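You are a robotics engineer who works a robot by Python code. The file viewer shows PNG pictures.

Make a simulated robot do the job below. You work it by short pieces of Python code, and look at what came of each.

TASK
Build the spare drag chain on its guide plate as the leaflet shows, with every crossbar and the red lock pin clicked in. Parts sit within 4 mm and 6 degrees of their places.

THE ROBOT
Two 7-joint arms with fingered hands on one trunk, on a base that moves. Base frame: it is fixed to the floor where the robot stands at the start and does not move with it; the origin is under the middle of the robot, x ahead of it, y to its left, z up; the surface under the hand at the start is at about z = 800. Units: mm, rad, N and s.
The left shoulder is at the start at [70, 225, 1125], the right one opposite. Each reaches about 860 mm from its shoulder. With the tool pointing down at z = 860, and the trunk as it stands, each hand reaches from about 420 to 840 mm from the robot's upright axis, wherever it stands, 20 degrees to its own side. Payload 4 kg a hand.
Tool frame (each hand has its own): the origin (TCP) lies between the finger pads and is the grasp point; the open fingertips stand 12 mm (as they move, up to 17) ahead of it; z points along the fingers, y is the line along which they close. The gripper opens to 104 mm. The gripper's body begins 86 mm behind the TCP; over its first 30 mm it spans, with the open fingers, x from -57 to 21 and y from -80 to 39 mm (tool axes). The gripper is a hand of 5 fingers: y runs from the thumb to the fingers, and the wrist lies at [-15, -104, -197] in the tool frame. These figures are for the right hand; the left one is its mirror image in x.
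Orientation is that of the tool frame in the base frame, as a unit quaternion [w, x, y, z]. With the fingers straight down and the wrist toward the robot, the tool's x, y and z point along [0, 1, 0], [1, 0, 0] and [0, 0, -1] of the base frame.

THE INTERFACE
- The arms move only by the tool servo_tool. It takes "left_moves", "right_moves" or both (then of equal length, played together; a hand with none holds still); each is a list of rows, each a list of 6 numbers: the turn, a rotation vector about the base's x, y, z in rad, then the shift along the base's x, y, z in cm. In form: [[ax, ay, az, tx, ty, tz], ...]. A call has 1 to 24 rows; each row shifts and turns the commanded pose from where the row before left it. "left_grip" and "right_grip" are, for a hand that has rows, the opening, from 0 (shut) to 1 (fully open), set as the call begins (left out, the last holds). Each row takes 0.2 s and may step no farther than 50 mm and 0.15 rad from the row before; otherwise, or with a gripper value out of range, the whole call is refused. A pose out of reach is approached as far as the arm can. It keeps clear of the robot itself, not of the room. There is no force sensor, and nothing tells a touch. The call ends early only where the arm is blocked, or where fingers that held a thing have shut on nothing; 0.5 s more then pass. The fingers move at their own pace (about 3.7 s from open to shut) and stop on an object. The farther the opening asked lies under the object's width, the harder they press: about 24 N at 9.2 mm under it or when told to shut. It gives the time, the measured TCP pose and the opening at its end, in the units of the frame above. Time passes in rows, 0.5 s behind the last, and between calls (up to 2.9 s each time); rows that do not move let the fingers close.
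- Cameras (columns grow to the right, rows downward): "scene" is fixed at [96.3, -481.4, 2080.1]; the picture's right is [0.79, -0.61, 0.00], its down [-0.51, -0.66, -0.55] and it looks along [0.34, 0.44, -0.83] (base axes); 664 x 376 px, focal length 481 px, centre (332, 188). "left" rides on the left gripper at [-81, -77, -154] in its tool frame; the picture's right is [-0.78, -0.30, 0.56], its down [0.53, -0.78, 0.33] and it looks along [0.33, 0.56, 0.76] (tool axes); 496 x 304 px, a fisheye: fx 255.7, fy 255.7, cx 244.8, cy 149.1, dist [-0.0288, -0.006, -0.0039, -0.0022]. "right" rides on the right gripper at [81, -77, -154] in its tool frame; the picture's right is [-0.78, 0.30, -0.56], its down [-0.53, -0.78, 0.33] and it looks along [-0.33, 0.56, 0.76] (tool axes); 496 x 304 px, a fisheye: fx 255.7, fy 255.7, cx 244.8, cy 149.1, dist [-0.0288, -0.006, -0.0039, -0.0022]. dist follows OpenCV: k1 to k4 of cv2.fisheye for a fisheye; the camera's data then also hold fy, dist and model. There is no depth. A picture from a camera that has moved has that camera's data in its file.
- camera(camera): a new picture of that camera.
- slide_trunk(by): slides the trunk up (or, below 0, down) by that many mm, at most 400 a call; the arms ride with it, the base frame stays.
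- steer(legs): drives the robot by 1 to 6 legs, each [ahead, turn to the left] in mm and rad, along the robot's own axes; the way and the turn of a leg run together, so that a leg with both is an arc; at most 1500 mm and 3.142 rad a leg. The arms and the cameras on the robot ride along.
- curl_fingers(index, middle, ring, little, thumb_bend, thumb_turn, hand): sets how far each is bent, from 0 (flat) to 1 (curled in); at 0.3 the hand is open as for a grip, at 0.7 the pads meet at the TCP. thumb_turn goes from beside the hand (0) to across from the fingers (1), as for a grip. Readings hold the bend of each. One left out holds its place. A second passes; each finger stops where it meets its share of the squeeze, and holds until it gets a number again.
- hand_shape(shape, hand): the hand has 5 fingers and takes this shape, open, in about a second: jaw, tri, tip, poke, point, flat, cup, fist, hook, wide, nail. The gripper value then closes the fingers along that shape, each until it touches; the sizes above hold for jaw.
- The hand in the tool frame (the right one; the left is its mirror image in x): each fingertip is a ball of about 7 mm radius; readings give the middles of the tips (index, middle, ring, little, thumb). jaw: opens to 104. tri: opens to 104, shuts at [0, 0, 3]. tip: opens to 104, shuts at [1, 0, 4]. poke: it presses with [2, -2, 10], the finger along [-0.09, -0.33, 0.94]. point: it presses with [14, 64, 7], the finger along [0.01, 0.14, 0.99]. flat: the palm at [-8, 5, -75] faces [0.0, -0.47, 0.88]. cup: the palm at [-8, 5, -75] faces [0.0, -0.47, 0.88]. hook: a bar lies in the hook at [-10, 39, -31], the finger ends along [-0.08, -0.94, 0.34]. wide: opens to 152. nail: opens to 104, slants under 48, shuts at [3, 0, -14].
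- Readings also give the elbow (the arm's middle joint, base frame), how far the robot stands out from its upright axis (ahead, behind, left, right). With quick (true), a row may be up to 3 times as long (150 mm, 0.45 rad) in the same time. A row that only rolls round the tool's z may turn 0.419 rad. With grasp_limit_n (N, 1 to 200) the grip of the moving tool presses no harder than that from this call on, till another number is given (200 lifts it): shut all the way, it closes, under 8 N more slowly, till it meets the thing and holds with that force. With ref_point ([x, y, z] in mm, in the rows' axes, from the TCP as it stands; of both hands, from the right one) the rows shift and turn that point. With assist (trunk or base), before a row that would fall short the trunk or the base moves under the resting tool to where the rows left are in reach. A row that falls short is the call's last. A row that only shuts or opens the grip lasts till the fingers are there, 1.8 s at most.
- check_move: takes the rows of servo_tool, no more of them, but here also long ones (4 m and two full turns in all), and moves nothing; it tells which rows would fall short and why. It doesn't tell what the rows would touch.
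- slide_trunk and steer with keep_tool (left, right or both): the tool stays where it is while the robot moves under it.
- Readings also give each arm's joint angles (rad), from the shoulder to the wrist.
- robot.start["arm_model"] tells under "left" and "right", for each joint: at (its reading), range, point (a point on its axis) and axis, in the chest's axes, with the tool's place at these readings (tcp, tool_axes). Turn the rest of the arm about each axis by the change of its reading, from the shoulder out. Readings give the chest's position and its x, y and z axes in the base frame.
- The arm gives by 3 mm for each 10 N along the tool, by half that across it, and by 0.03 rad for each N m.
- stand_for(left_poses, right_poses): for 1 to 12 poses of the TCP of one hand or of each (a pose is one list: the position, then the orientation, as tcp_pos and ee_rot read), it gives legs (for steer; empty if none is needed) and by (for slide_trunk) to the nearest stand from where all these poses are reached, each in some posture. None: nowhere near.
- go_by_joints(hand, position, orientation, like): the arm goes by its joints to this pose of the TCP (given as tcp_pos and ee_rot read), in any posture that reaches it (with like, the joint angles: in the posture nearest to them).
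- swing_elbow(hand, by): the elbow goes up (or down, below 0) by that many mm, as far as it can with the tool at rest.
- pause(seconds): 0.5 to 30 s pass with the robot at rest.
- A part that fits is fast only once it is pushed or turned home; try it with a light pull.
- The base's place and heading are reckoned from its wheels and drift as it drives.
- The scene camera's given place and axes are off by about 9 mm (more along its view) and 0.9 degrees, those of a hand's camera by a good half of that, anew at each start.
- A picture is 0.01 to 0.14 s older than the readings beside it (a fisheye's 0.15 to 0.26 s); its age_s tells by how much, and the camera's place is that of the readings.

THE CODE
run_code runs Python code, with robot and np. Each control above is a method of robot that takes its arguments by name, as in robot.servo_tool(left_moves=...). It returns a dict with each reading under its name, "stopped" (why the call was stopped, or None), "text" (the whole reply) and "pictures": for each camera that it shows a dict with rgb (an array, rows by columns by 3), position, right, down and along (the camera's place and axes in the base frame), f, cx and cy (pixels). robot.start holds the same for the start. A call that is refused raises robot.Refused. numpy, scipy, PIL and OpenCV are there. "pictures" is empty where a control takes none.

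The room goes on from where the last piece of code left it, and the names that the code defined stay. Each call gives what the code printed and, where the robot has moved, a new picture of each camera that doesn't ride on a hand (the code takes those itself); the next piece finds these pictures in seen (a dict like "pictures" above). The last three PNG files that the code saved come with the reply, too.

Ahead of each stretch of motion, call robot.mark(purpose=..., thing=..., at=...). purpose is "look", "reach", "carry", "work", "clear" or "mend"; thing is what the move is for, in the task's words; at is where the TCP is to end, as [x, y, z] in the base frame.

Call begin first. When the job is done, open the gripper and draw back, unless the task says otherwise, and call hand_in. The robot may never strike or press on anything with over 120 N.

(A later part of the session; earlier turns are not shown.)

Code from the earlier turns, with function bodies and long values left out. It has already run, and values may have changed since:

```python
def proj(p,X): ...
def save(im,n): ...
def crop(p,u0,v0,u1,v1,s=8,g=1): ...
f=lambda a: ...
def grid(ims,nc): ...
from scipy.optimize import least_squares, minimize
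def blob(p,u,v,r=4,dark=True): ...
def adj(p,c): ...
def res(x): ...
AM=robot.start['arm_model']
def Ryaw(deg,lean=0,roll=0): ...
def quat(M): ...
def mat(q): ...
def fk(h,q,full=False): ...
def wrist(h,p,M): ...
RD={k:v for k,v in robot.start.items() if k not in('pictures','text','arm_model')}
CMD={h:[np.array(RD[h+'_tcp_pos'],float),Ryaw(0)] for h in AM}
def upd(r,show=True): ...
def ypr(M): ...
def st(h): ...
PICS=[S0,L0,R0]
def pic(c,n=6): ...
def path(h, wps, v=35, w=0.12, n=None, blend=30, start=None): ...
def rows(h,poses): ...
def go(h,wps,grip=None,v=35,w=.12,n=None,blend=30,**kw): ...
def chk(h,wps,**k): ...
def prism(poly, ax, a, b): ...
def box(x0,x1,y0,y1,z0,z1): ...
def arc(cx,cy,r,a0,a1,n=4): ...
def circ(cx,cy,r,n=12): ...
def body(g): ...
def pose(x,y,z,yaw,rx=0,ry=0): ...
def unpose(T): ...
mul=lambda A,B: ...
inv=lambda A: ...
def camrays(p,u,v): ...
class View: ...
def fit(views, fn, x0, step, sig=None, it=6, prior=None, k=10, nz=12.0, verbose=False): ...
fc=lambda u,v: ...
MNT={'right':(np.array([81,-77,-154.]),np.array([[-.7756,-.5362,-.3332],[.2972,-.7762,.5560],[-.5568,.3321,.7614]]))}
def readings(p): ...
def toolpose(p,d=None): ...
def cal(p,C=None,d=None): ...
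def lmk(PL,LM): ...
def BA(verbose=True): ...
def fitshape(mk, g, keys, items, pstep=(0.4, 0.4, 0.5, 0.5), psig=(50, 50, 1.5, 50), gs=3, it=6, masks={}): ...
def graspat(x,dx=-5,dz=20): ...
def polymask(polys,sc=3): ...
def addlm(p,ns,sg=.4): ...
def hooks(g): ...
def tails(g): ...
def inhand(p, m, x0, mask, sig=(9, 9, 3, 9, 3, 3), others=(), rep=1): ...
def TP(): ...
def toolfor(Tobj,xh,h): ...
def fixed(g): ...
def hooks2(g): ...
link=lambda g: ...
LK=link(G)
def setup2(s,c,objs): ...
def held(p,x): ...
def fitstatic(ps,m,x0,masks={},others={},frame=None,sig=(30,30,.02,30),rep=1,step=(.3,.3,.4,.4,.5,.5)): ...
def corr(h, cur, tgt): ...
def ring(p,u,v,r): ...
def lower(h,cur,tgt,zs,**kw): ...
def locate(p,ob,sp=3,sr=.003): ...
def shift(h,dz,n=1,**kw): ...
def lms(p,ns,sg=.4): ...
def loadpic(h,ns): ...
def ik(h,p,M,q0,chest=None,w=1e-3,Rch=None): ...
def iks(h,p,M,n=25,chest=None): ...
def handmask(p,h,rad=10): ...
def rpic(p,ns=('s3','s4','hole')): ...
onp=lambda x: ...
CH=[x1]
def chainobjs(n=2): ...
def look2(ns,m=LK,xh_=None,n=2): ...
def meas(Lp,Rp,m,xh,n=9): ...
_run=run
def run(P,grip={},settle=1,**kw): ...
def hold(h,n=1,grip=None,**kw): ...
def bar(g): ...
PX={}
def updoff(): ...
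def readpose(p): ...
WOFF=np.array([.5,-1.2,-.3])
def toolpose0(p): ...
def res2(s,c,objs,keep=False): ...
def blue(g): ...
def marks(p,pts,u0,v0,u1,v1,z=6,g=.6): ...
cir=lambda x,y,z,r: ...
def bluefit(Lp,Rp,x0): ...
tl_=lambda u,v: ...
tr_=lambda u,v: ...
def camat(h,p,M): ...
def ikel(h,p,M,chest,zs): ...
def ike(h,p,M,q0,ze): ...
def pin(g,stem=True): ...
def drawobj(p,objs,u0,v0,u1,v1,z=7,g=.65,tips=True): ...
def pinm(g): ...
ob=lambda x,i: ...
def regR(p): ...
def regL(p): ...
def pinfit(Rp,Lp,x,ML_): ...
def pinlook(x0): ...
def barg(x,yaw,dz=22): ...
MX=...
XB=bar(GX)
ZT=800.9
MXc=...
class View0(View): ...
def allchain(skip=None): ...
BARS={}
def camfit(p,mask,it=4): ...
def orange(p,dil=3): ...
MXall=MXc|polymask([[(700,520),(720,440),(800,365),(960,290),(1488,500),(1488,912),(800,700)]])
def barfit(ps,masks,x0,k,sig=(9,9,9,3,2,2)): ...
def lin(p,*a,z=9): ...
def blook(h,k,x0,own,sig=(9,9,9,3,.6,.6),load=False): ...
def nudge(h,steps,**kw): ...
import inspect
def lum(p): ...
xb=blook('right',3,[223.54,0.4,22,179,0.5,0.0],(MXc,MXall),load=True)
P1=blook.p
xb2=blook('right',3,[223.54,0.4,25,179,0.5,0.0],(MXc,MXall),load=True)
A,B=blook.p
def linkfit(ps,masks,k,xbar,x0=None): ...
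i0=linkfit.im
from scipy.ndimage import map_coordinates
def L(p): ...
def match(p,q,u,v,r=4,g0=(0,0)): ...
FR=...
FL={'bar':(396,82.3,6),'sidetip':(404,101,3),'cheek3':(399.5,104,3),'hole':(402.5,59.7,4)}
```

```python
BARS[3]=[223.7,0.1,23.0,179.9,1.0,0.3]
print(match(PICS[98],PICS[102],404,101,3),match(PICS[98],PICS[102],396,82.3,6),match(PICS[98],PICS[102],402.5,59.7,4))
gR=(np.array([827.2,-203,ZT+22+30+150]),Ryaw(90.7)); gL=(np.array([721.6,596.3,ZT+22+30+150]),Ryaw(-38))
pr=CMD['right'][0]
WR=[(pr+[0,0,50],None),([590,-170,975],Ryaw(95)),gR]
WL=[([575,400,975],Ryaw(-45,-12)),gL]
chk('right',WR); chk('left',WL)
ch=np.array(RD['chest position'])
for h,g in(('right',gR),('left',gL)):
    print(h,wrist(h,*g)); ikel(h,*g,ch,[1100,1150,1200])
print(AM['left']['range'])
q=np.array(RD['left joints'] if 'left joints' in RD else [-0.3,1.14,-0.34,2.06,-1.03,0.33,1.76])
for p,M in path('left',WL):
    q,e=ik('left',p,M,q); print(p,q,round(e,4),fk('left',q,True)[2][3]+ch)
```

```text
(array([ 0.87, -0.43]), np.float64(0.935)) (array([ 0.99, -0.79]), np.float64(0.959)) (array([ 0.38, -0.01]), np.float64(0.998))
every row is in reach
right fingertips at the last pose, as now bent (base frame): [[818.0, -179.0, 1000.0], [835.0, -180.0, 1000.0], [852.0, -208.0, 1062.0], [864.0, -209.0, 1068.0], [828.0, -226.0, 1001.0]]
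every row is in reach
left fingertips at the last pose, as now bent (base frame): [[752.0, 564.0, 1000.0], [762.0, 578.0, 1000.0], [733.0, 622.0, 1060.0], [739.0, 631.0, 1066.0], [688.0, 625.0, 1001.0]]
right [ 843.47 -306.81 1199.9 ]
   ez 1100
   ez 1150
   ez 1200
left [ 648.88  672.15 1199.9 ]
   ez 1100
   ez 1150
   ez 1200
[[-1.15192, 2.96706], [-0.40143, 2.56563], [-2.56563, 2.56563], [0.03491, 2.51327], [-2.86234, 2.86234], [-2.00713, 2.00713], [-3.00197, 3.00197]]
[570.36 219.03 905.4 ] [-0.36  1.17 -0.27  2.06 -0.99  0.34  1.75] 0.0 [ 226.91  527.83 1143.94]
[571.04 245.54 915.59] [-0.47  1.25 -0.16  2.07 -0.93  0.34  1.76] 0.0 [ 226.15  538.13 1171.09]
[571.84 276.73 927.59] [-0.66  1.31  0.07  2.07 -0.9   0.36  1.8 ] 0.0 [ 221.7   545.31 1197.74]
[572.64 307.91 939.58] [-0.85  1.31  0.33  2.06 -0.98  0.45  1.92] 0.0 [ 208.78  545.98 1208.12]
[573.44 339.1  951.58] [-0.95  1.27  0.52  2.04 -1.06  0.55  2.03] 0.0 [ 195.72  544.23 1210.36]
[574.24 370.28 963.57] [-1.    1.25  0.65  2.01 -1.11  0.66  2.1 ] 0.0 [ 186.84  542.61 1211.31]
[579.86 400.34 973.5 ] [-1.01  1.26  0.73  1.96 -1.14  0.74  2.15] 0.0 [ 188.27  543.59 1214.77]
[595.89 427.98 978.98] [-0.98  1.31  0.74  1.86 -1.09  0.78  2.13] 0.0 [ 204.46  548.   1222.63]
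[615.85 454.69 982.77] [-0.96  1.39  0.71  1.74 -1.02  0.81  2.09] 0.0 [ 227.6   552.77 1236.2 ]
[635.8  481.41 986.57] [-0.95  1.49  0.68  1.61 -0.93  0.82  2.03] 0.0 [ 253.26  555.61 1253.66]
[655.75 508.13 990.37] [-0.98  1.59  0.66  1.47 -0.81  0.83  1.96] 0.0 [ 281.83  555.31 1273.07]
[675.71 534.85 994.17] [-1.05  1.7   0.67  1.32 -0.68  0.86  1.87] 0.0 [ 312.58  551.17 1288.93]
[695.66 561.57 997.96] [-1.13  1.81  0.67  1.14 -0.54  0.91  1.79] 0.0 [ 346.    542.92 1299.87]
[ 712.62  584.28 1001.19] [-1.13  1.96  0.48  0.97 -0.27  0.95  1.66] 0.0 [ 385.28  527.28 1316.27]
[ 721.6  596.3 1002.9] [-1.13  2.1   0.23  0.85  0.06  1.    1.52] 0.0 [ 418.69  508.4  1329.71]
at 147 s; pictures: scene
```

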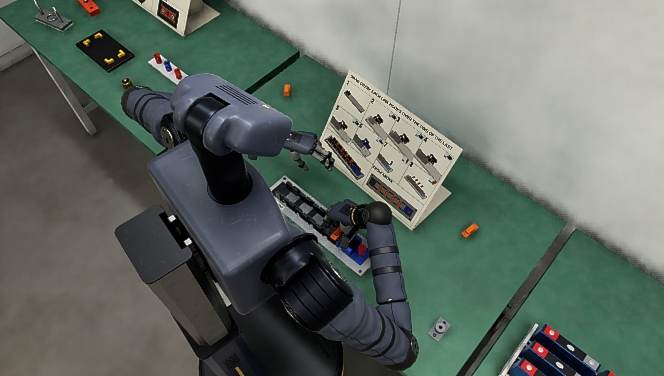

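```python
robot.mark(purpose='reach',thing='crossbar',at=[827.2,-203,852.9])
n=max(len(path('right',WR)),len(path('left',WL)))
r=run({'right':path('right',WR,n=n),'left':path('left',WL,n=n)},{'left':0.3},settle=0)
ok=not r['stopped'] and all(np.linalg.norm(np.array(RD[h+'_tcp_pos'])-CMD[h][0])<8 for h in CMD) if 'left_tcp_pos' in RD else None
print(ok,list(RD))
```

```text
>> ["left joints allow a turn about the tool's z of: [0.0, -1.222]", "right joints allow a turn about the tool's z of: [3.84, -0.349]"]
right t 151.2 pos [ 827.6 -201.6 1002.8] ypr [91.03 -0.    0.23] cmd [ 827.2 -203.  1002.9] [90.7 -0.   0. ] open 32.3 
  q [ 1.12  0.41 -0.66  0.86  1.42 -1.64 -1.33] elbow [540.7, -345.6, 1155.0] chest [185.1, 1.4, 1276.4] 
  tips [[9.2, 22.9, 3.6], [-8.1, 22.6, 5.4], [-24.5, -7.2, -55.4], [-35.6, -8.1, -61.5], [-0.4, -24.5, 2.6]]
left t 151.2 pos [ 722.1  597.1 1003.6] ypr [-38.2   -0.26   0.  ] cmd [ 721.6  596.3 1002.9] [-38.   0.   0.] open 29.0 
  q [-1.17  2.09  0.29  0.83  0.02  1.01  1.53] elbow [415.2, 511.2, 1324.4] chest [185.1, 1.4, 1276.4] 
  tips [[-9.4, 22.2, 3.0], [9.1, 21.8, 3.9], [25.2, -6.5, -56.4], [36.1, -8.0, -61.7], [-0.1, -23.8, 2.6]]
True ['stopped', 'time', 'left_tcp_pos', 'left_ee_rot', 'left_opening', 'left_shape', 'left_bend', 'left_fingertips', 'left_joint angles', 'left_elbow', 'right_tcp_pos', 'right_ee_rot', 'right_opening', 'right_shape', 'right_bend', 'right_fingertips', 'right_joint angles', 'right_elbow', 'trunk travel left (down, up)', 'robot x, y, heading', 'stands out', 'chest position', 'chest axes', "right joints allow a turn about the tool's z of", "left joints allow a turn about the tool's z of", 'left hand out of reach, approached as far as the arm can']
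at 151 s; pictures: scene
```

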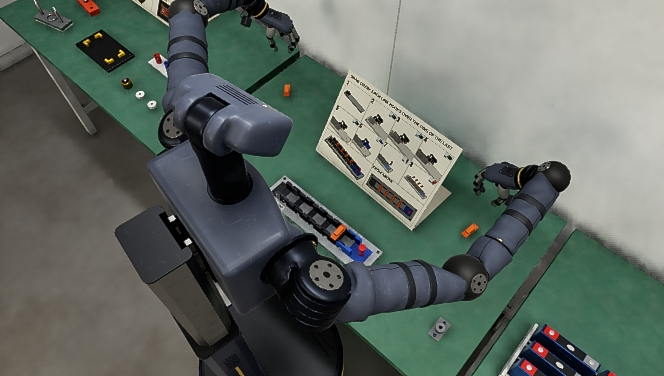

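```python
hR=pic('right');hL=pic('left')
z0=RD['chest position'][2]
r=upd(robot.slide_trunk(by=-150)); dz=RD['chest position'][2]-z0; print(dz)
for h in CMD: CMD[h][0]=CMD[h][0]+[0,0,dz]; st(h)
pR=pic('right');pL=pic('left')
save(grid([crop(p,0,0,496,304,2,.7) for p in(hL,hR,pL,pR)],2),'a')
save(crop(pL,0,0,496,304,3,.7),'b')
```

```text
-151.4000000000001
left t 153.4 pos [721.5 596.8 853.6] ypr [-38.05  -0.26   0.  ] cmd [721.6 596.3 851.5] [-38.   0.   0.] open 29.0 
  q [-1.16  2.1   0.28  0.83  0.02  1.01  1.53] elbow [417.5, 511.7, 1177.5] chest [183.9, 2.9, 1125.0] 
  tips [[-9.4, 22.2, 3.0], [9.1, 21.8, 3.9], [25.2, -6.5, -56.4], [36.1, -8.0, -61.7], [-0.1, -23.8, 2.6]]
right t 153.4 pos [ 827.3 -200.   853.8] ypr [91.03 -0.    0.11] cmd [ 827.2 -203.   851.5] [90.7 -0.   0. ] open 32.3 
  q [ 1.12  0.42 -0.67  0.87  1.42 -1.64 -1.33] elbow [539.3, -346.1, 1004.5] chest [183.9, 2.9, 1125.0] 
  tips [[9.2, 22.9, 3.6], [-8.1, 22.6, 5.4], [-24.5, -7.2, -55.4], [-35.6, -8.1, -61.5], [-0.4, -24.5, 2.6]]
at 153 s; pictures: scene, a.png, b.png
```

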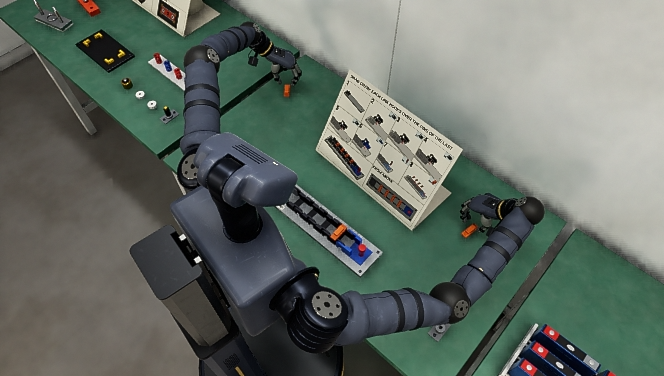

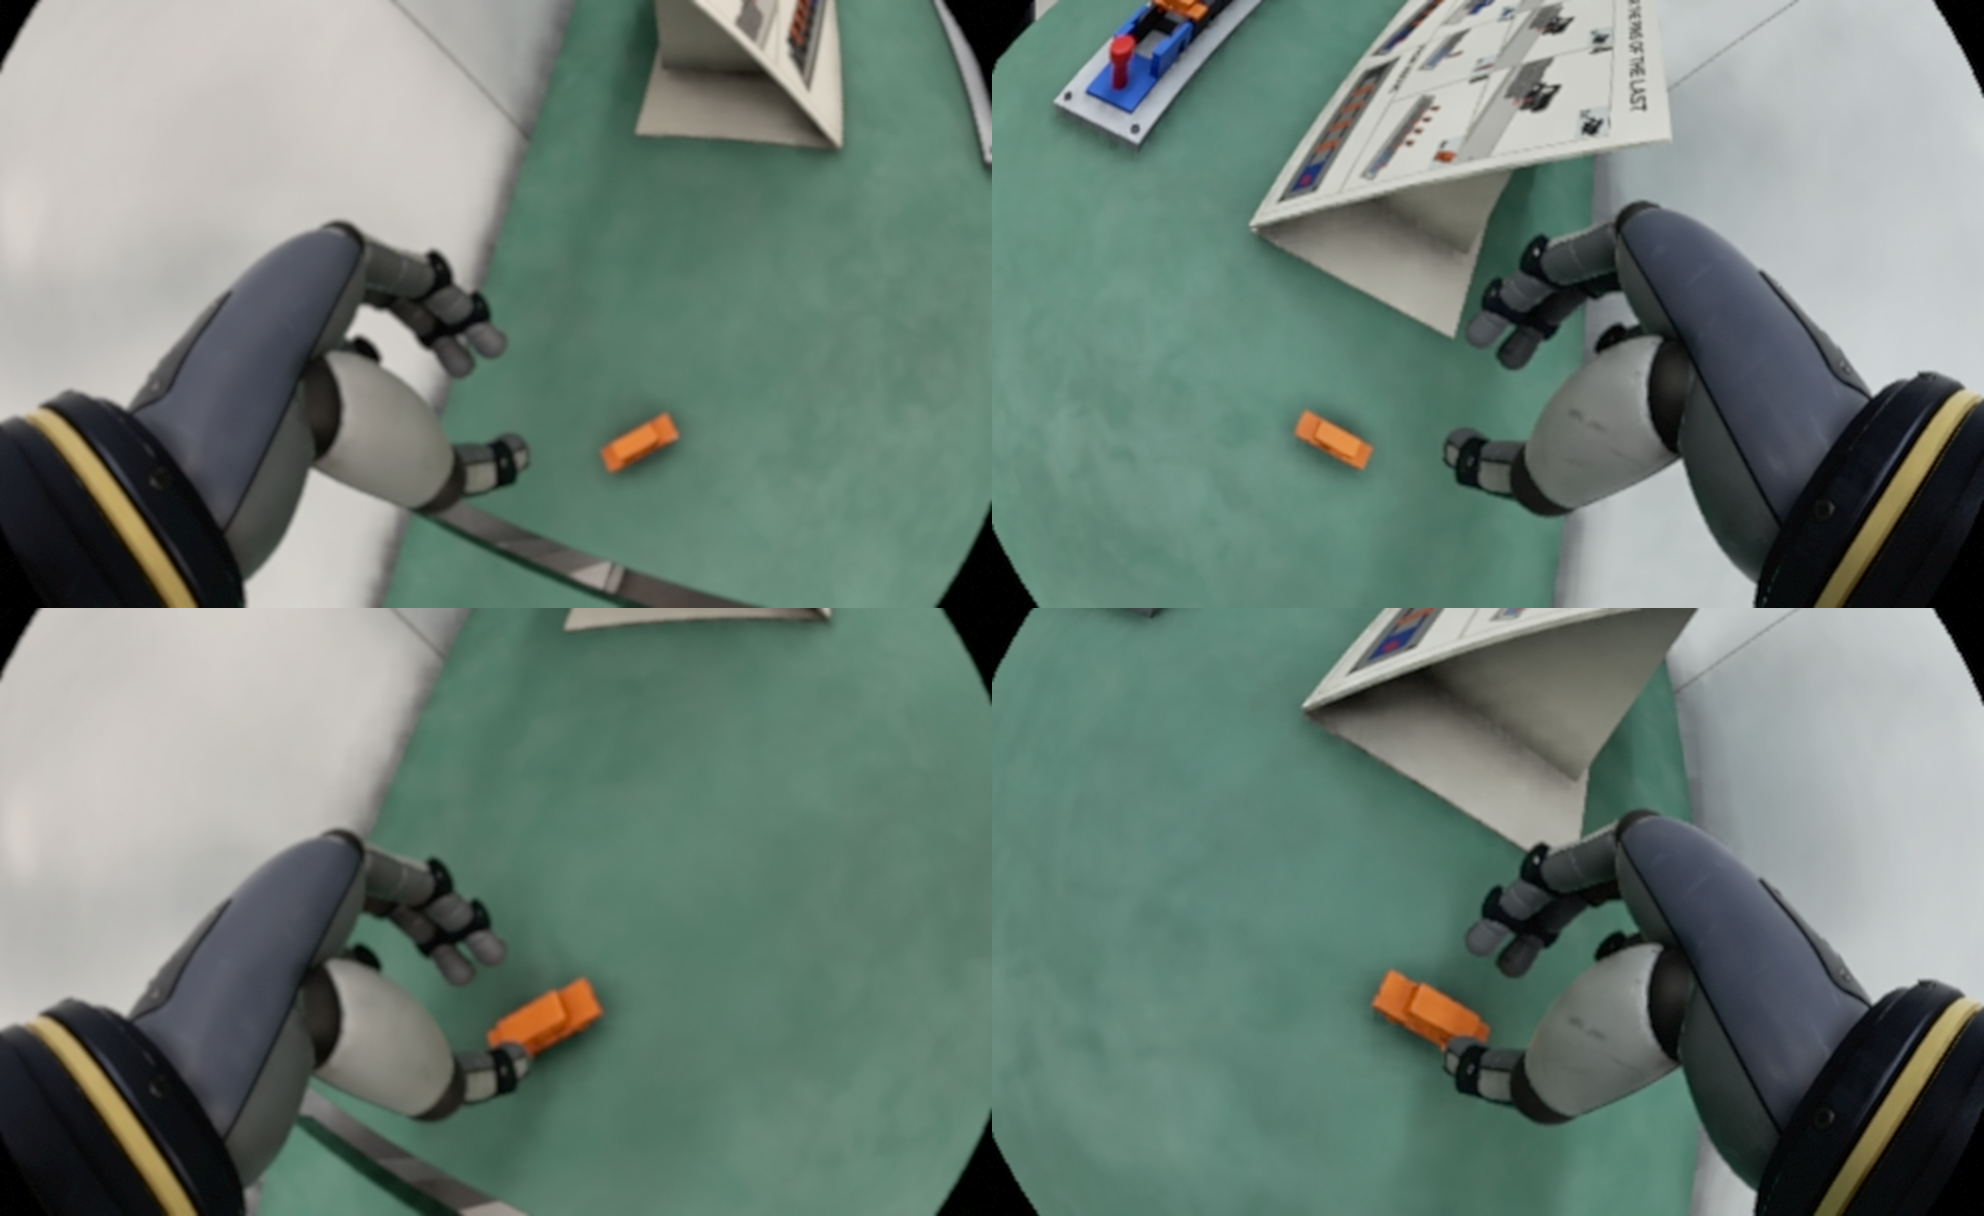

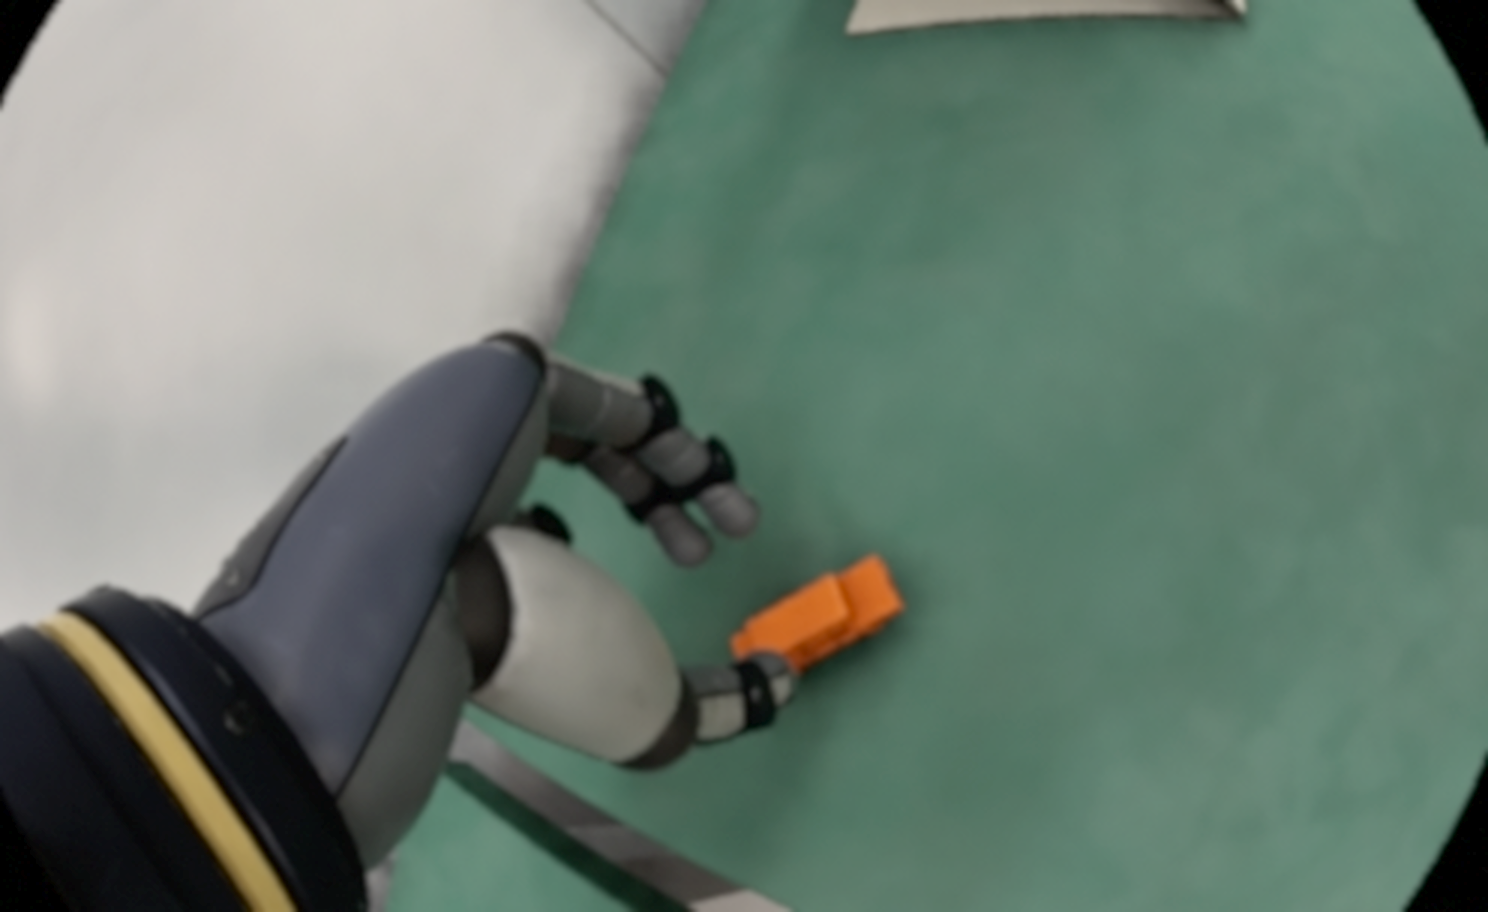

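```python
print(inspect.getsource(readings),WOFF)
for p in(hR,hL,pR,pL): print(p['cam'],readings(p)[:2])
for h,p in(('right',pR),('left',pL)):
    CMD[h][0]=CMD[h][0]+[0,0,1.4]; p['cmd'][h][0]=CMD[h][0].copy(); p.pop('T0',None); p['load']=True
MXL=polymask([[(0,560),(500,320),(700,370),(765,490),(762,545),(700,575),(690,660),(735,660),(755,647),(785,650),(800,680),(790,720),(680,790),(400,912),(0,912)]])
x3=fitstatic([hR,pR],XB,[827.2,-203,ZT,-89.3],{pR['id']:MX},sig=(30,30,30,30),rep=2)
x3=fitstatic([pR],XB,[827.2,-203,ZT,-89.3],{pR['id']:MX},sig=(30,30,30,30),rep=2)
x3=fitstatic([pR],XB,[827.2,-203,ZT,-89.3],{pR['id']:MX},rep=2); i1=fitstatic.show()
x2=fitstatic([hL,pL],XB,[721.6,596.3,ZT,-38],{pL['id']:MXL},sig=(30,30,30,30),rep=2)
x2=fitstatic([pL],XB,[721.6,596.3,ZT,-38],{pL['id']:MXL},sig=(30,30,30,30),rep=2)
x2=fitstatic([pL],XB,[721.6,596.3,ZT,-38],{pL['id']:MXL},rep=2); save(grid([fitstatic.show(),i1],2),'a')
for h,p in(('right',pR),('left',pL)): print(h,toolpose(p)[0],toolpose(p)[0]-CMD[h][0],ypr(toolpose(p)[1]))
```

```text
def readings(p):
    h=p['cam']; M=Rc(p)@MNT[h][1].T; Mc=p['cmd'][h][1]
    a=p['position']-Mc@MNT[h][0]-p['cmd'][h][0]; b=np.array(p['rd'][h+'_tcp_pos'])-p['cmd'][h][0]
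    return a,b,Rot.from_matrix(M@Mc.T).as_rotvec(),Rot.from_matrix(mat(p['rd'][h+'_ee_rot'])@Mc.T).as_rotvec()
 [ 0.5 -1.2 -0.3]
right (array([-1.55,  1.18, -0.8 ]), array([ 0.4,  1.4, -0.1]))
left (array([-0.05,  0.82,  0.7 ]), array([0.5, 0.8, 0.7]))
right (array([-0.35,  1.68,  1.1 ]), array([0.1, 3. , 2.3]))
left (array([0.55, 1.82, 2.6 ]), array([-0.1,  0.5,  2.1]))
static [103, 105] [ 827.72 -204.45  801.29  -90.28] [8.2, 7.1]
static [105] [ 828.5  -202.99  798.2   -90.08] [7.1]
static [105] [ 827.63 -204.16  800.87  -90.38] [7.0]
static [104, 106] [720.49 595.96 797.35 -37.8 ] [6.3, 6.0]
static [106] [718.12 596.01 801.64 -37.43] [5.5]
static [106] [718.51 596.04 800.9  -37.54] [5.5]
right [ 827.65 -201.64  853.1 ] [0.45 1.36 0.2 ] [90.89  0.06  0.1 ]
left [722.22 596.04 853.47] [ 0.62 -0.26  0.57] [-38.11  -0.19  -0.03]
at 153 s; pictures: a.png
```

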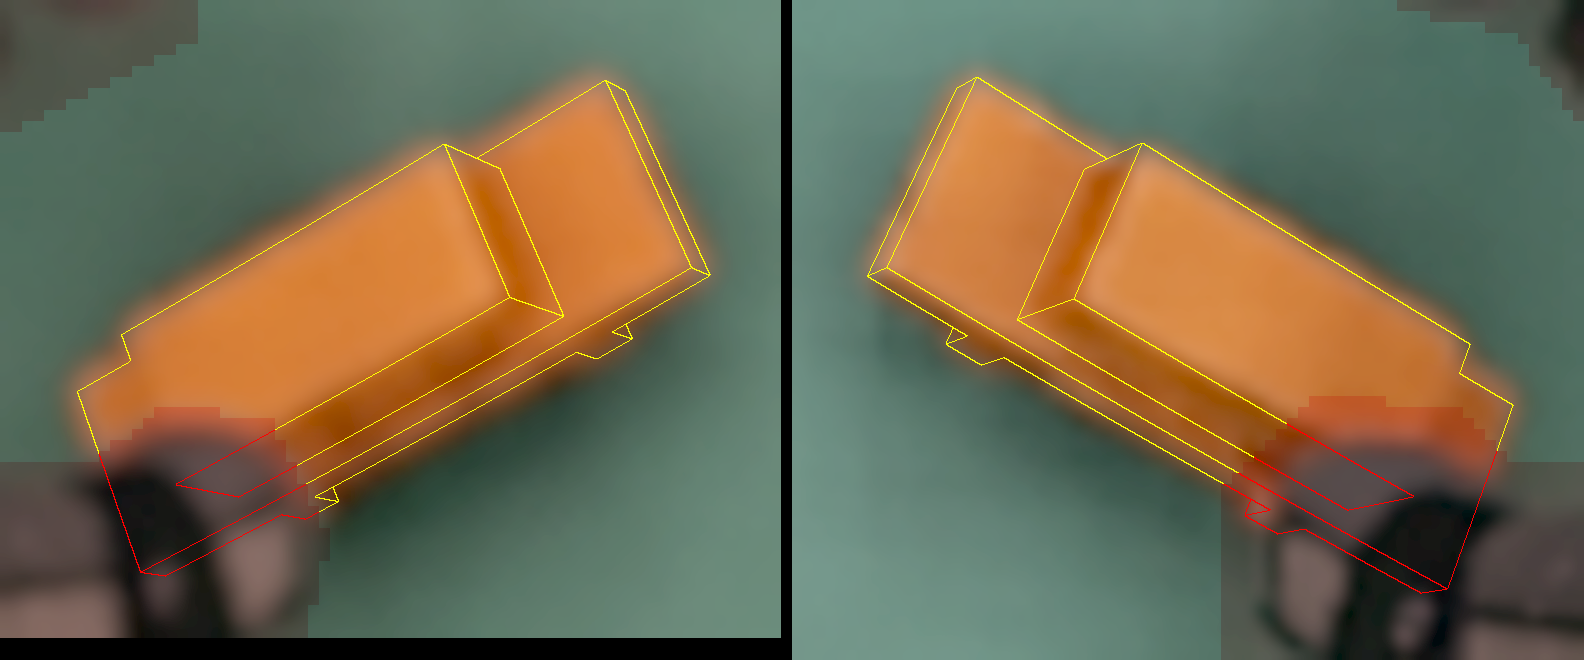

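```python
gR=(np.array([827.6,-203.3,ZT+21.6])-[.45,1.36,.2],Ryaw(89.6)); gL=(np.array([719.6,595.5,821.9])-[.62,-.26,.57],Ryaw(-37.5))
robot.mark(purpose='reach',thing='crossbar',at=[float(v) for v in gR[0]])
r=run({'right':path('right',[(gR[0]+[0,0,14],gR[1]),gR],n=3,blend=5),'left':path('left',[(gL[0]+[0,0,14],gL[1]),gL],n=3,blend=5)},settle=2)
qR=pic('right');qL=pic('left')
a=inhand(qR,XB,[0,0,-22,90],MX,sig=(9,9,.5,9),rep=2); i1=inhand.im
b=inhand(qL,XB,[0,0,-22,90],MXL,sig=(9,9,.5,9),rep=2); save(grid([inhand.im,i1],2),'a')
fitstatic([pR,qR],XB,x3,{pR['id']:MX,qR['id']:MX},sig=(30,30,30,30),rep=2);fitstatic([pL,qL],XB,x2,{pL['id']:MXL,qL['id']:MXL},sig=(30,30,30,30),rep=2)
```

```text
>> ['left hand out of reach, approached as far as the arm can: row 2 (row 2: joint 1 at its end (1 is at the shoulder); short by 7.0 mm and 0.0 rad)', "left joints allow a turn about the tool's z of: [0.0, -1.396]", "right joints allow a turn about the tool's z of: [2.793, -0.349]"]
right t 154.3 pos [ 828.3 -202.3  831.6] ypr [90.    0.11  0.11] cmd [ 827.15 -204.66  822.3 ] [89.6 -0.   0. ] open 32.3 
  q [ 1.09  0.41 -0.67  0.84  1.41 -1.59 -1.35] elbow [536.5, -343.8, 994.4] chest [183.8, 3.2, 1124.9] 
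  tips [[9.2, 22.9, 3.6], [-8.1, 22.6, 5.4], [-24.5, -7.2, -55.4], [-35.6, -8.1, -61.5], [-0.4, -24.5, 2.6]]
left t 154.3 pos [719.9 595.8 837.5] ypr [-37.54  -0.21  -0.1 ] cmd [718.98 595.76 821.33] [-37.5  -0.    0. ] open 29.0 
  q [-1.17  2.21 -0.01  0.84  0.4   1.    1.37] elbow [439.8, 488.9, 1182.5] chest [183.8, 3.2, 1124.9] 
  tips [[-9.4, 22.2, 3.0], [9.1, 21.8, 3.9], [25.2, -6.5, -56.4], [36.1, -8.0, -61.7], [-0.1, -23.8, 2.6]]
Traceback (most recent call last):
  File "code108", line 5, in <module>
    a=inhand(qR,XB,[0,0,-22,90],MX,sig=(9,9,.5,9),rep=2); i1=inhand.im
  File "code15", line 10, in inhand
    v=View(p,[(m,mul(F,pose(*x)))]+list(others),mask=mask); x=fit([v],lambda x,i:(c,[(m,mul(F,pose(*x)))]+list(others)),x,[.3,.3,.4,.4,.5,.5],sig=sig,prior=x0,it=8)
                                                              ~~~^^^^^^^^^^^^^^^^^^^^^^^^^^^^^^^^^^^^^^^^^^^^^^^^^^^^^^^^^^^^^^^^^^^^^^^^^^^^^^^^^^^^^^^^^^^^^^^^^^^
  File "code9", line 106, in fit
    Hs=J.T@J; dx=-np.linalg.solve(Hs+1e-6*np.eye(len(x)),J.T@r)*step
                 ~~~~~~~~~~~~~~~~~~~~~~~~~~~~~~~~~~~~~~~~~~~~~~^~~~~
ValueError: operands could not be broadcast together with shapes (4,) (6,)
at 154 s; pictures: scene
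```

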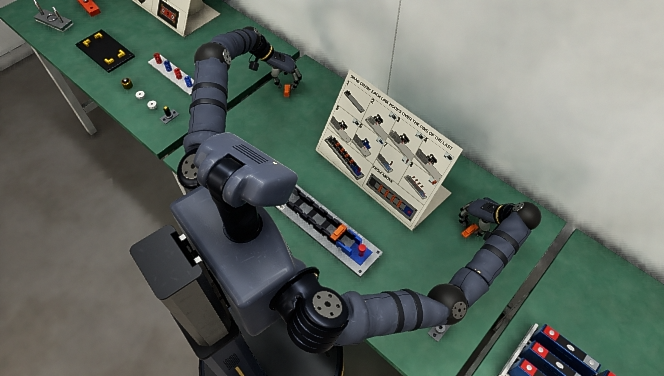

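```python
print(RD['trunk travel left (down, up)'])
robot.mark(purpose='reach',thing='crossbar',at=[float(v) for v in gL[0]])
r=upd(robot.slide_trunk(by=-30,keep_tool='both'))
for h in CMD: st(h)
for h in CMD: print(robot.check_move(**{h+'_moves':[[0]*6]})['text'])
def sync(h,M=None):
    p=pic(h); M=CMD[h][1] if M is None else M; a=p['position']-M@MNT[h][0]; b=np.array(RD[h+'_tcp_pos']); CMD[h]=[(a+2*b)/3+WOFF,M]; print(h,a,b,CMD[h][0]); p['cmd'][h]=[CMD[h][0].copy(),M.copy()]; return p
qR=sync('right');qL=sync('left')
x3=fitstatic([qR],XB,x3,{qR['id']:MX},rep=2); i1=fitstatic.show()
x2=fitstatic([qL],XB,[*x2[:2],800.3,x2[3]],{qL['id']:MXL},rep=2); save(grid([fitstatic.show(),i1],2),'a')
```

```text
[-620.0, 320.0]
left t 155.4 pos [719.6 595.8 837.8] ypr [-37.54  -0.21  -0.1 ] cmd [718.98 595.76 821.33] [-37.5  -0.    0. ] open 29.0 
  q [-1.06  2.21 -0.06  0.88  0.36  1.02  1.41] elbow [435.0, 492.7, 1175.0] chest [185.5, 1.1, 1094.3] 
  tips [[-9.4, 22.2, 3.0], [9.1, 21.8, 3.9], [25.2, -6.5, -56.4], [36.1, -8.0, -61.7], [-0.1, -23.8, 2.6]]
right t 155.4 pos [ 828.3 -202.5  832. ] ypr [90.    0.11  0.11] cmd [ 827.15 -204.66  822.3 ] [89.6 -0.   0. ] open 32.3 
  q [ 1.12  0.43 -0.66  0.88  1.43 -1.64 -1.3 ] elbow [539.4, -345.6, 975.9] chest [185.5, 1.1, 1094.3] 
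  tips [[9.2, 22.9, 3.6], [-8.1, 22.6, 5.4], [-24.5, -7.2, -55.4], [-35.6, -8.1, -61.5], [-0.4, -24.5, 2.6]]
every row is in reach
left fingertips at the last pose, as now bent (base frame): [[732.0, 575.0, 833.0], [743.0, 590.0, 833.0], [730.0, 620.0, 894.0], [736.0, 629.0, 900.0], [702.0, 610.0, 835.0]]
every row is in reach
right fingertips at the last pose, as now bent (base frame): [[819.0, -179.0, 827.0], [836.0, -180.0, 827.0], [853.0, -209.0, 886.0], [864.0, -210.0, 893.0], [828.0, -226.0, 828.0]]
right [ 827.44 -203.37  830.2 ] [ 828.3 -202.5  832. ] [ 828.51 -203.99  831.1 ]
left [719.2  595.79 837.5 ] [719.6 595.8 837.8] [719.97 594.6  837.4 ]
static [109] [ 828.78 -205.11  800.86  -90.79] [8.1]
static [110] [720.29 596.14 800.3  -37.2 ] [5.3]
at 155 s; pictures: scene, a.png
```

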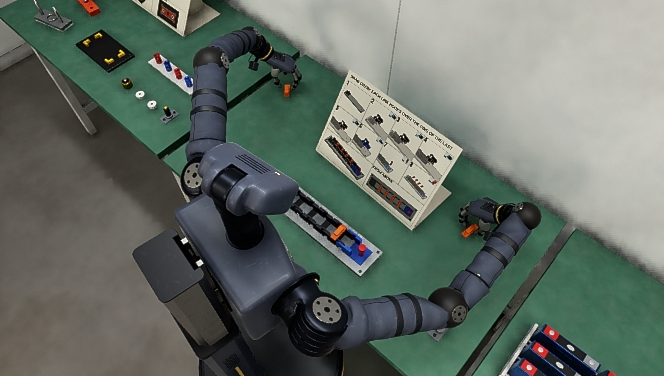

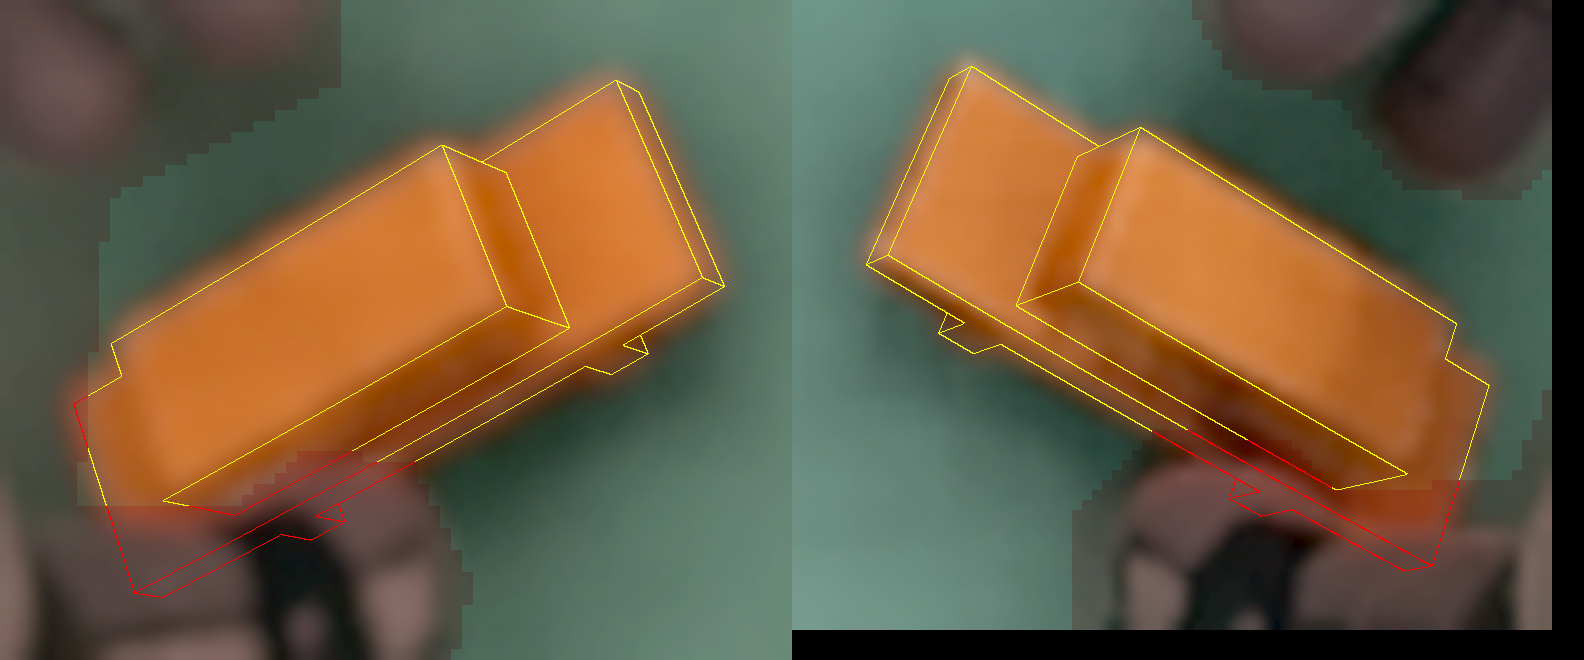

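```python
gR=(np.array([828.7,-204.1,822.4]),CMD['right'][1]); gL=(np.array([720.9,595.4,821.8]),CMD['left'][1])
t=robot.check_move(left_moves=rows('left',path('left',[gL],n=2)))['text']; print(t)
if t.startswith('every row'):
    r=run({'right':path('right',[gR],n=2),'left':path('left',[gL],n=2)},settle=1)
    if all(abs(RD[h+'_tcp_pos'][2]-CMD[h][0][2])<2.5 for h in CMD):
        r=_run({h:[tuple(CMD[h])] for h in CMD},{'left':0,'right':0},grasp_limit_n=20)
cR=pic('right');cL=pic('left')
save(grid([crop(cL,150,120,330,260,5,.6),crop(cR,160,120,340,260,5,.6)],2),'a'); save(crop(cL,0,0,496,304,3,.7),'b')
```

```text
every row is in reach
left fingertips at the last pose, as now bent (base frame): [[733.0, 576.0, 818.0], [744.0, 591.0, 818.0], [731.0, 621.0, 878.0], [737.0, 630.0, 884.0], [703.0, 611.0, 819.0]]
>> ["left joints allow a turn about the tool's z of: [0.0, -1.222]", "right joints allow a turn about the tool's z of: [3.84, -0.349]"]
right t 156.3 pos [ 828.2 -202.5  821.8] ypr [90.    0.11  0.11] cmd [ 828.7 -204.1  822.4] [89.6 -0.   0. ] open 32.3 
  q [ 1.11  0.42 -0.66  0.87  1.42 -1.63 -1.31] elbow [536.7, -346.6, 975.2] chest [185.5, 1.0, 1094.4] 
  tips [[9.2, 22.9, 3.6], [-8.1, 22.6, 5.4], [-24.5, -7.2, -55.4], [-35.6, -8.1, -61.5], [-0.4, -24.5, 2.6]]
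left t 156.3 pos [721.8 596.6 821.9] ypr [-37.54  -0.1   -0.05] cmd [720.9 595.4 821.8] [-37.5  -0.    0. ] open 29.0 
  q [-1.12  2.21 -0.03  0.85  0.38  1.02  1.39] elbow [435.5, 491.4, 1165.0] chest [185.5, 1.0, 1094.4] 
  tips [[-9.4, 22.2, 3.0], [9.1, 21.8, 3.9], [25.2, -6.5, -56.4], [36.1, -8.0, -61.7], [-0.1, -23.8, 2.6]]
>> ["left joints allow a turn about the tool's z of: [0.0, -1.222]", "right joints allow a turn about the tool's z of: [3.84, -0.349]"]
left t 158.2 pos [722.  596.1 822.4] ypr [-37.54  -0.15   0.05] cmd [720.9 595.4 821.8] [-37.5  -0.    0. ] open 9.3 
  q [-1.12  2.21 -0.03  0.85  0.38  1.02  1.39] elbow [435.5, 491.4, 1165.0] chest [185.3, 0.9, 1094.4] 
  tips [[-8.0, 11.7, 4.8], [10.1, 10.8, 4.6], [24.0, -7.1, -61.1], [35.5, -8.6, -67.4], [-0.5, -11.3, 2.1]]
right t 158.2 pos [ 828.1 -202.5  821.7] ypr [90.    0.11  0.11] cmd [ 828.7 -204.1  822.4] [89.6 -0.   0. ] open 8.4 
  q [ 1.11  0.42 -0.66  0.87  1.42 -1.63 -1.31] elbow [536.7, -346.6, 975.2] chest [185.3, 0.9, 1094.4] 
  tips [[8.9, 8.1, 3.7], [-9.4, 9.9, 2.7], [-24.9, -6.8, -61.6], [-35.9, -6.9, -65.9], [-0.1, -14.2, 1.9]]
at 158 s; pictures: scene, a.png, b.png
```

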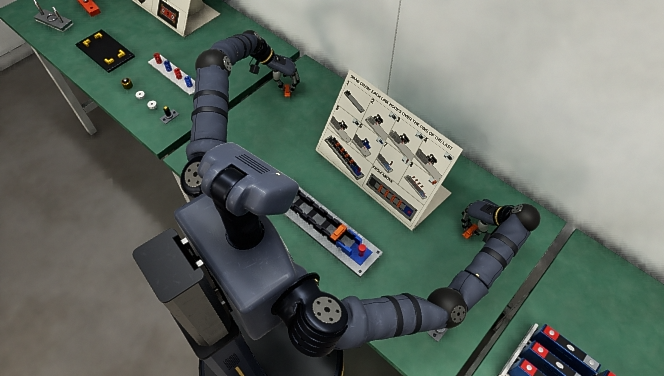

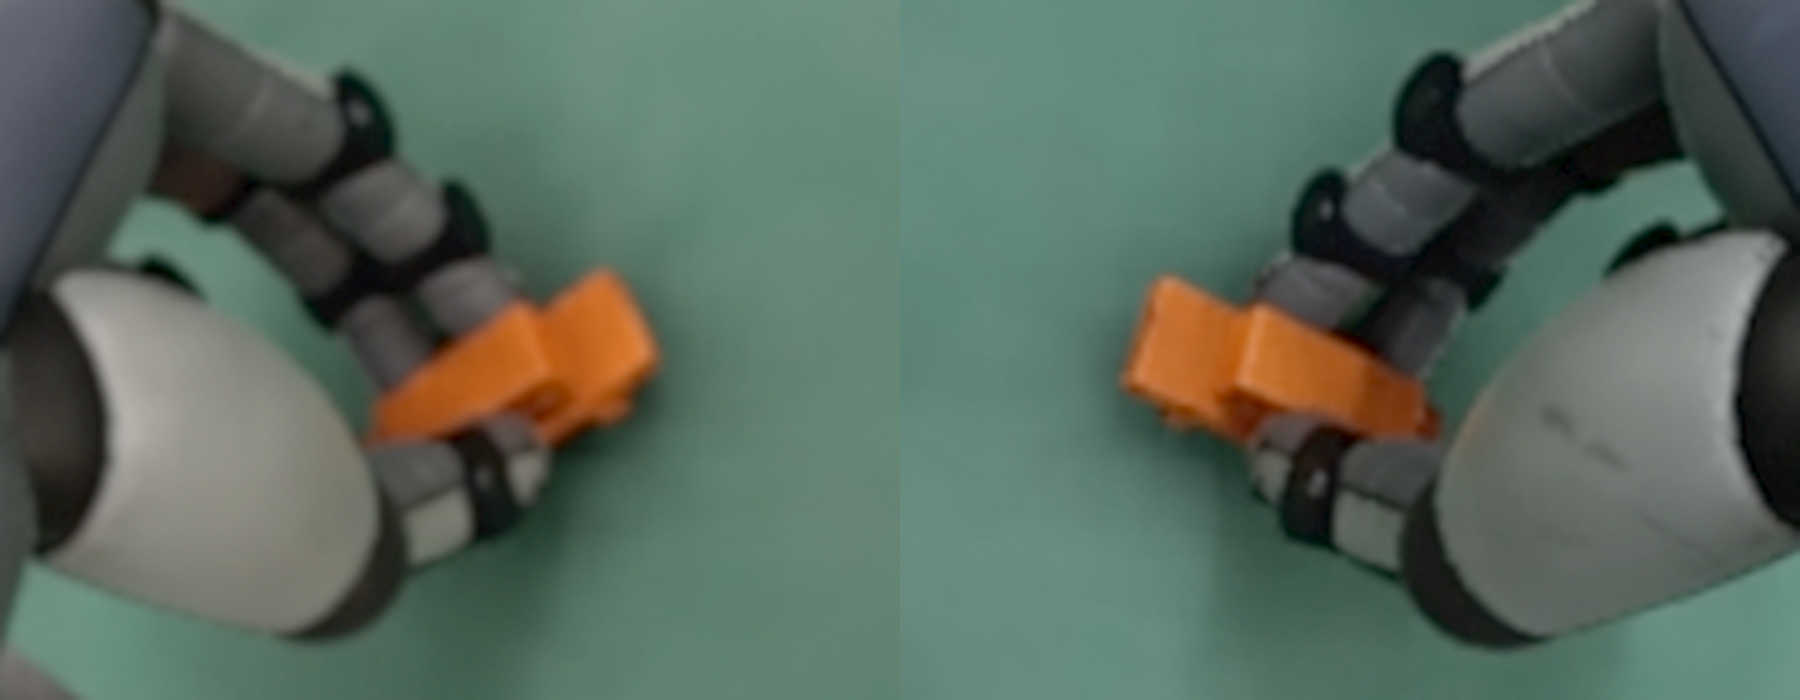

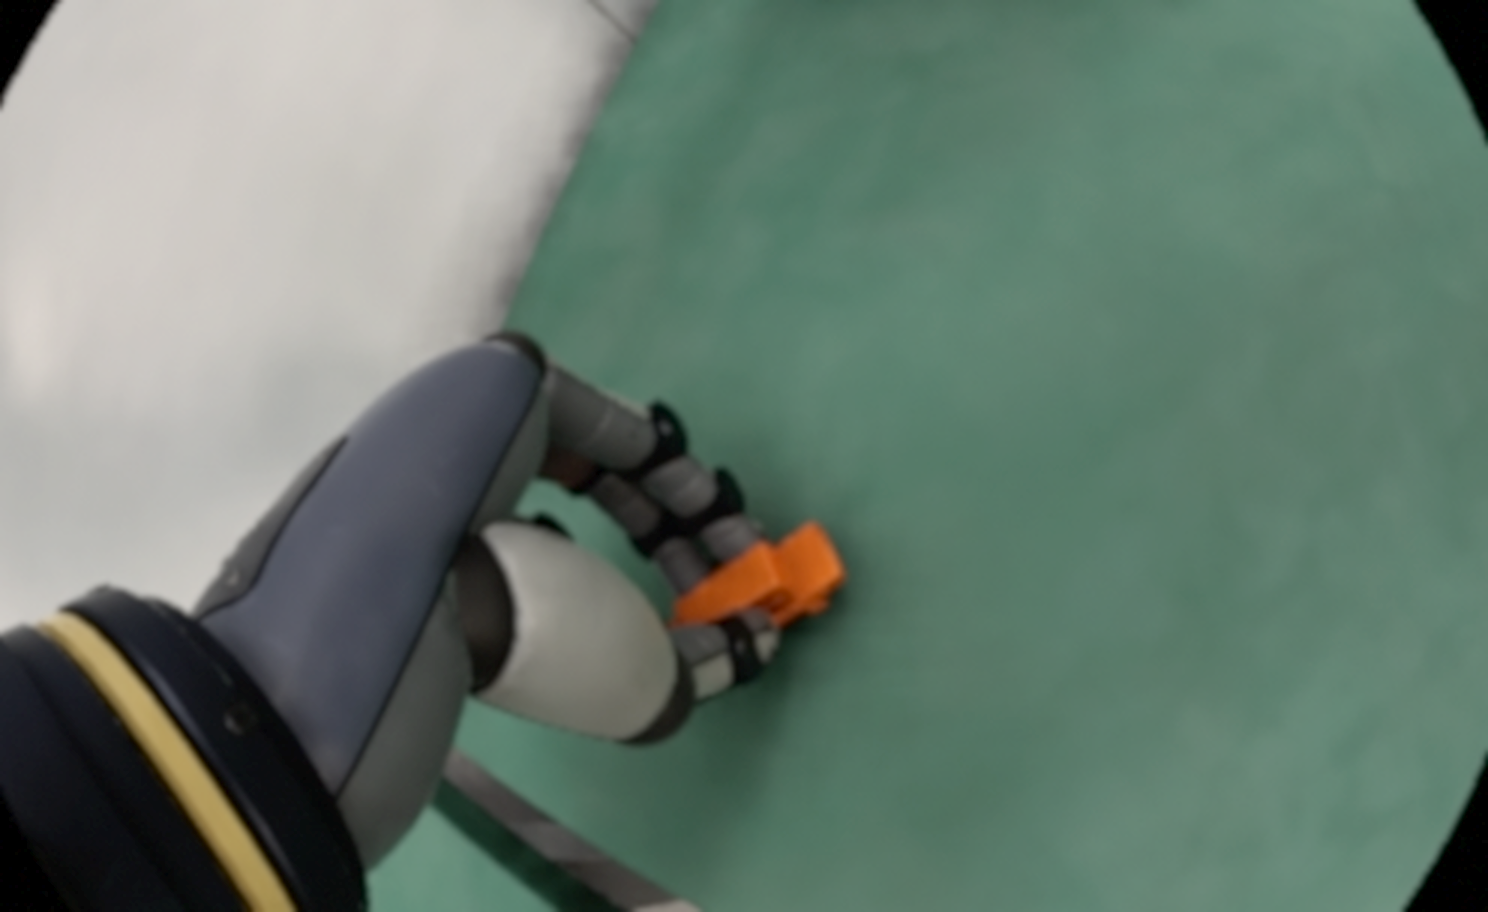

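```python
MLc=polymask([[(0,560),(500,320),(670,395),(750,480),(770,525),(755,538),(682,590),(660,590),(668,625),(720,620),(748,606),(770,610),(783,635),(775,680),(680,770),(400,912),(0,912)]])
MLall=polymask([[(0,560),(500,315),(680,390),(765,480),(830,505),(865,580),(785,690),(680,770),(400,912),(0,912)]])
xr=inhand(cR,XB,[0,-2,-21.3,90,0,0],MXc,sig=(9,9,.3,9,2,2),rep=2)
xl=inhand(cL,XB,[0,-1,-21.6,90,0,0],MLc,sig=(9,9,.3,9,2,2),rep=2)
robot.mark(purpose='carry',thing='crossbar',at=[828,-203,1002])
r=upd(robot.slide_trunk(by=180))
dR=sync('right');dL=sync('left')
xr=inhand(dR,XB,xr,MXc,sig=(9,9,.3,9,2,2),rep=2); i1=inhand.im
xl=inhand(dL,XB,xl,MLc,sig=(9,9,.3,9,2,2),rep=2); save(grid([inhand.im,i1],2),'a')
for h in CMD: st(h)
```

```text
inhand 111 [  0.64  -3.9  -21.64  94.22  -0.92   1.8 ] sd [0.12 0.12 0.18 0.17 0.31 0.22] [7.4]
inhand 112 [ -0.3   -1.4  -21.11  96.48   1.66   2.52] sd [0.17 0.19 0.26 0.31 0.46 0.35] [6.3]
right [ 828.54 -202.27 1001.2 ] [ 828.8 -202.1 1001.6] [ 829.21 -203.36 1001.17]
left [ 721.8   596.99 1000.7 ] [ 722.4  598.2 1001.2] [ 722.7   596.6  1000.73]
inhand 113 [  1.78  -3.83 -22.52  92.8   -3.02   1.61] sd [0.12 0.12 0.17 0.17 0.29 0.24] [7.8]
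inhand 114 [ -0.02  -1.35 -20.64  92.01  -0.13   1.06] sd [0.19 0.19 0.27 0.31 0.53 0.38] [6.8]
left t 161.0 pos [ 722.4  598.2 1001.2] ypr [-37.54  -0.1   -0.05] cmd [ 722.7   596.6  1000.73] [-37.5  -0.    0. ] open 9.3 
  q [-1.12  2.21 -0.02  0.85  0.37  1.02  1.39] elbow [439.7, 492.3, 1339.8] chest [185.4, 2.6, 1273.3] 
  tips [[-8.0, 11.7, 4.8], [9.1, 10.6, 4.0], [24.7, -4.2, -65.5], [37.0, -5.7, -69.9], [0.4, -10.9, 1.9]]
right t 161.0 pos [ 828.8 -202.1 1001.6] ypr [90.    0.11  0.11] cmd [ 829.21 -203.36 1001.17] [89.6 -0.   0. ] open 8.4 
  q [ 1.11  0.42 -0.66  0.87  1.42 -1.62 -1.32] elbow [538.0, -345.7, 1152.5] chest [185.4, 2.6, 1273.3] 
  tips [[8.2, 8.9, 4.0], [-9.4, 9.9, 2.7], [-25.0, -4.9, -65.2], [-36.8, -6.3, -70.0], [-0.1, -14.2, 1.9]]
at 161 s; pictures: scene, a.png
```

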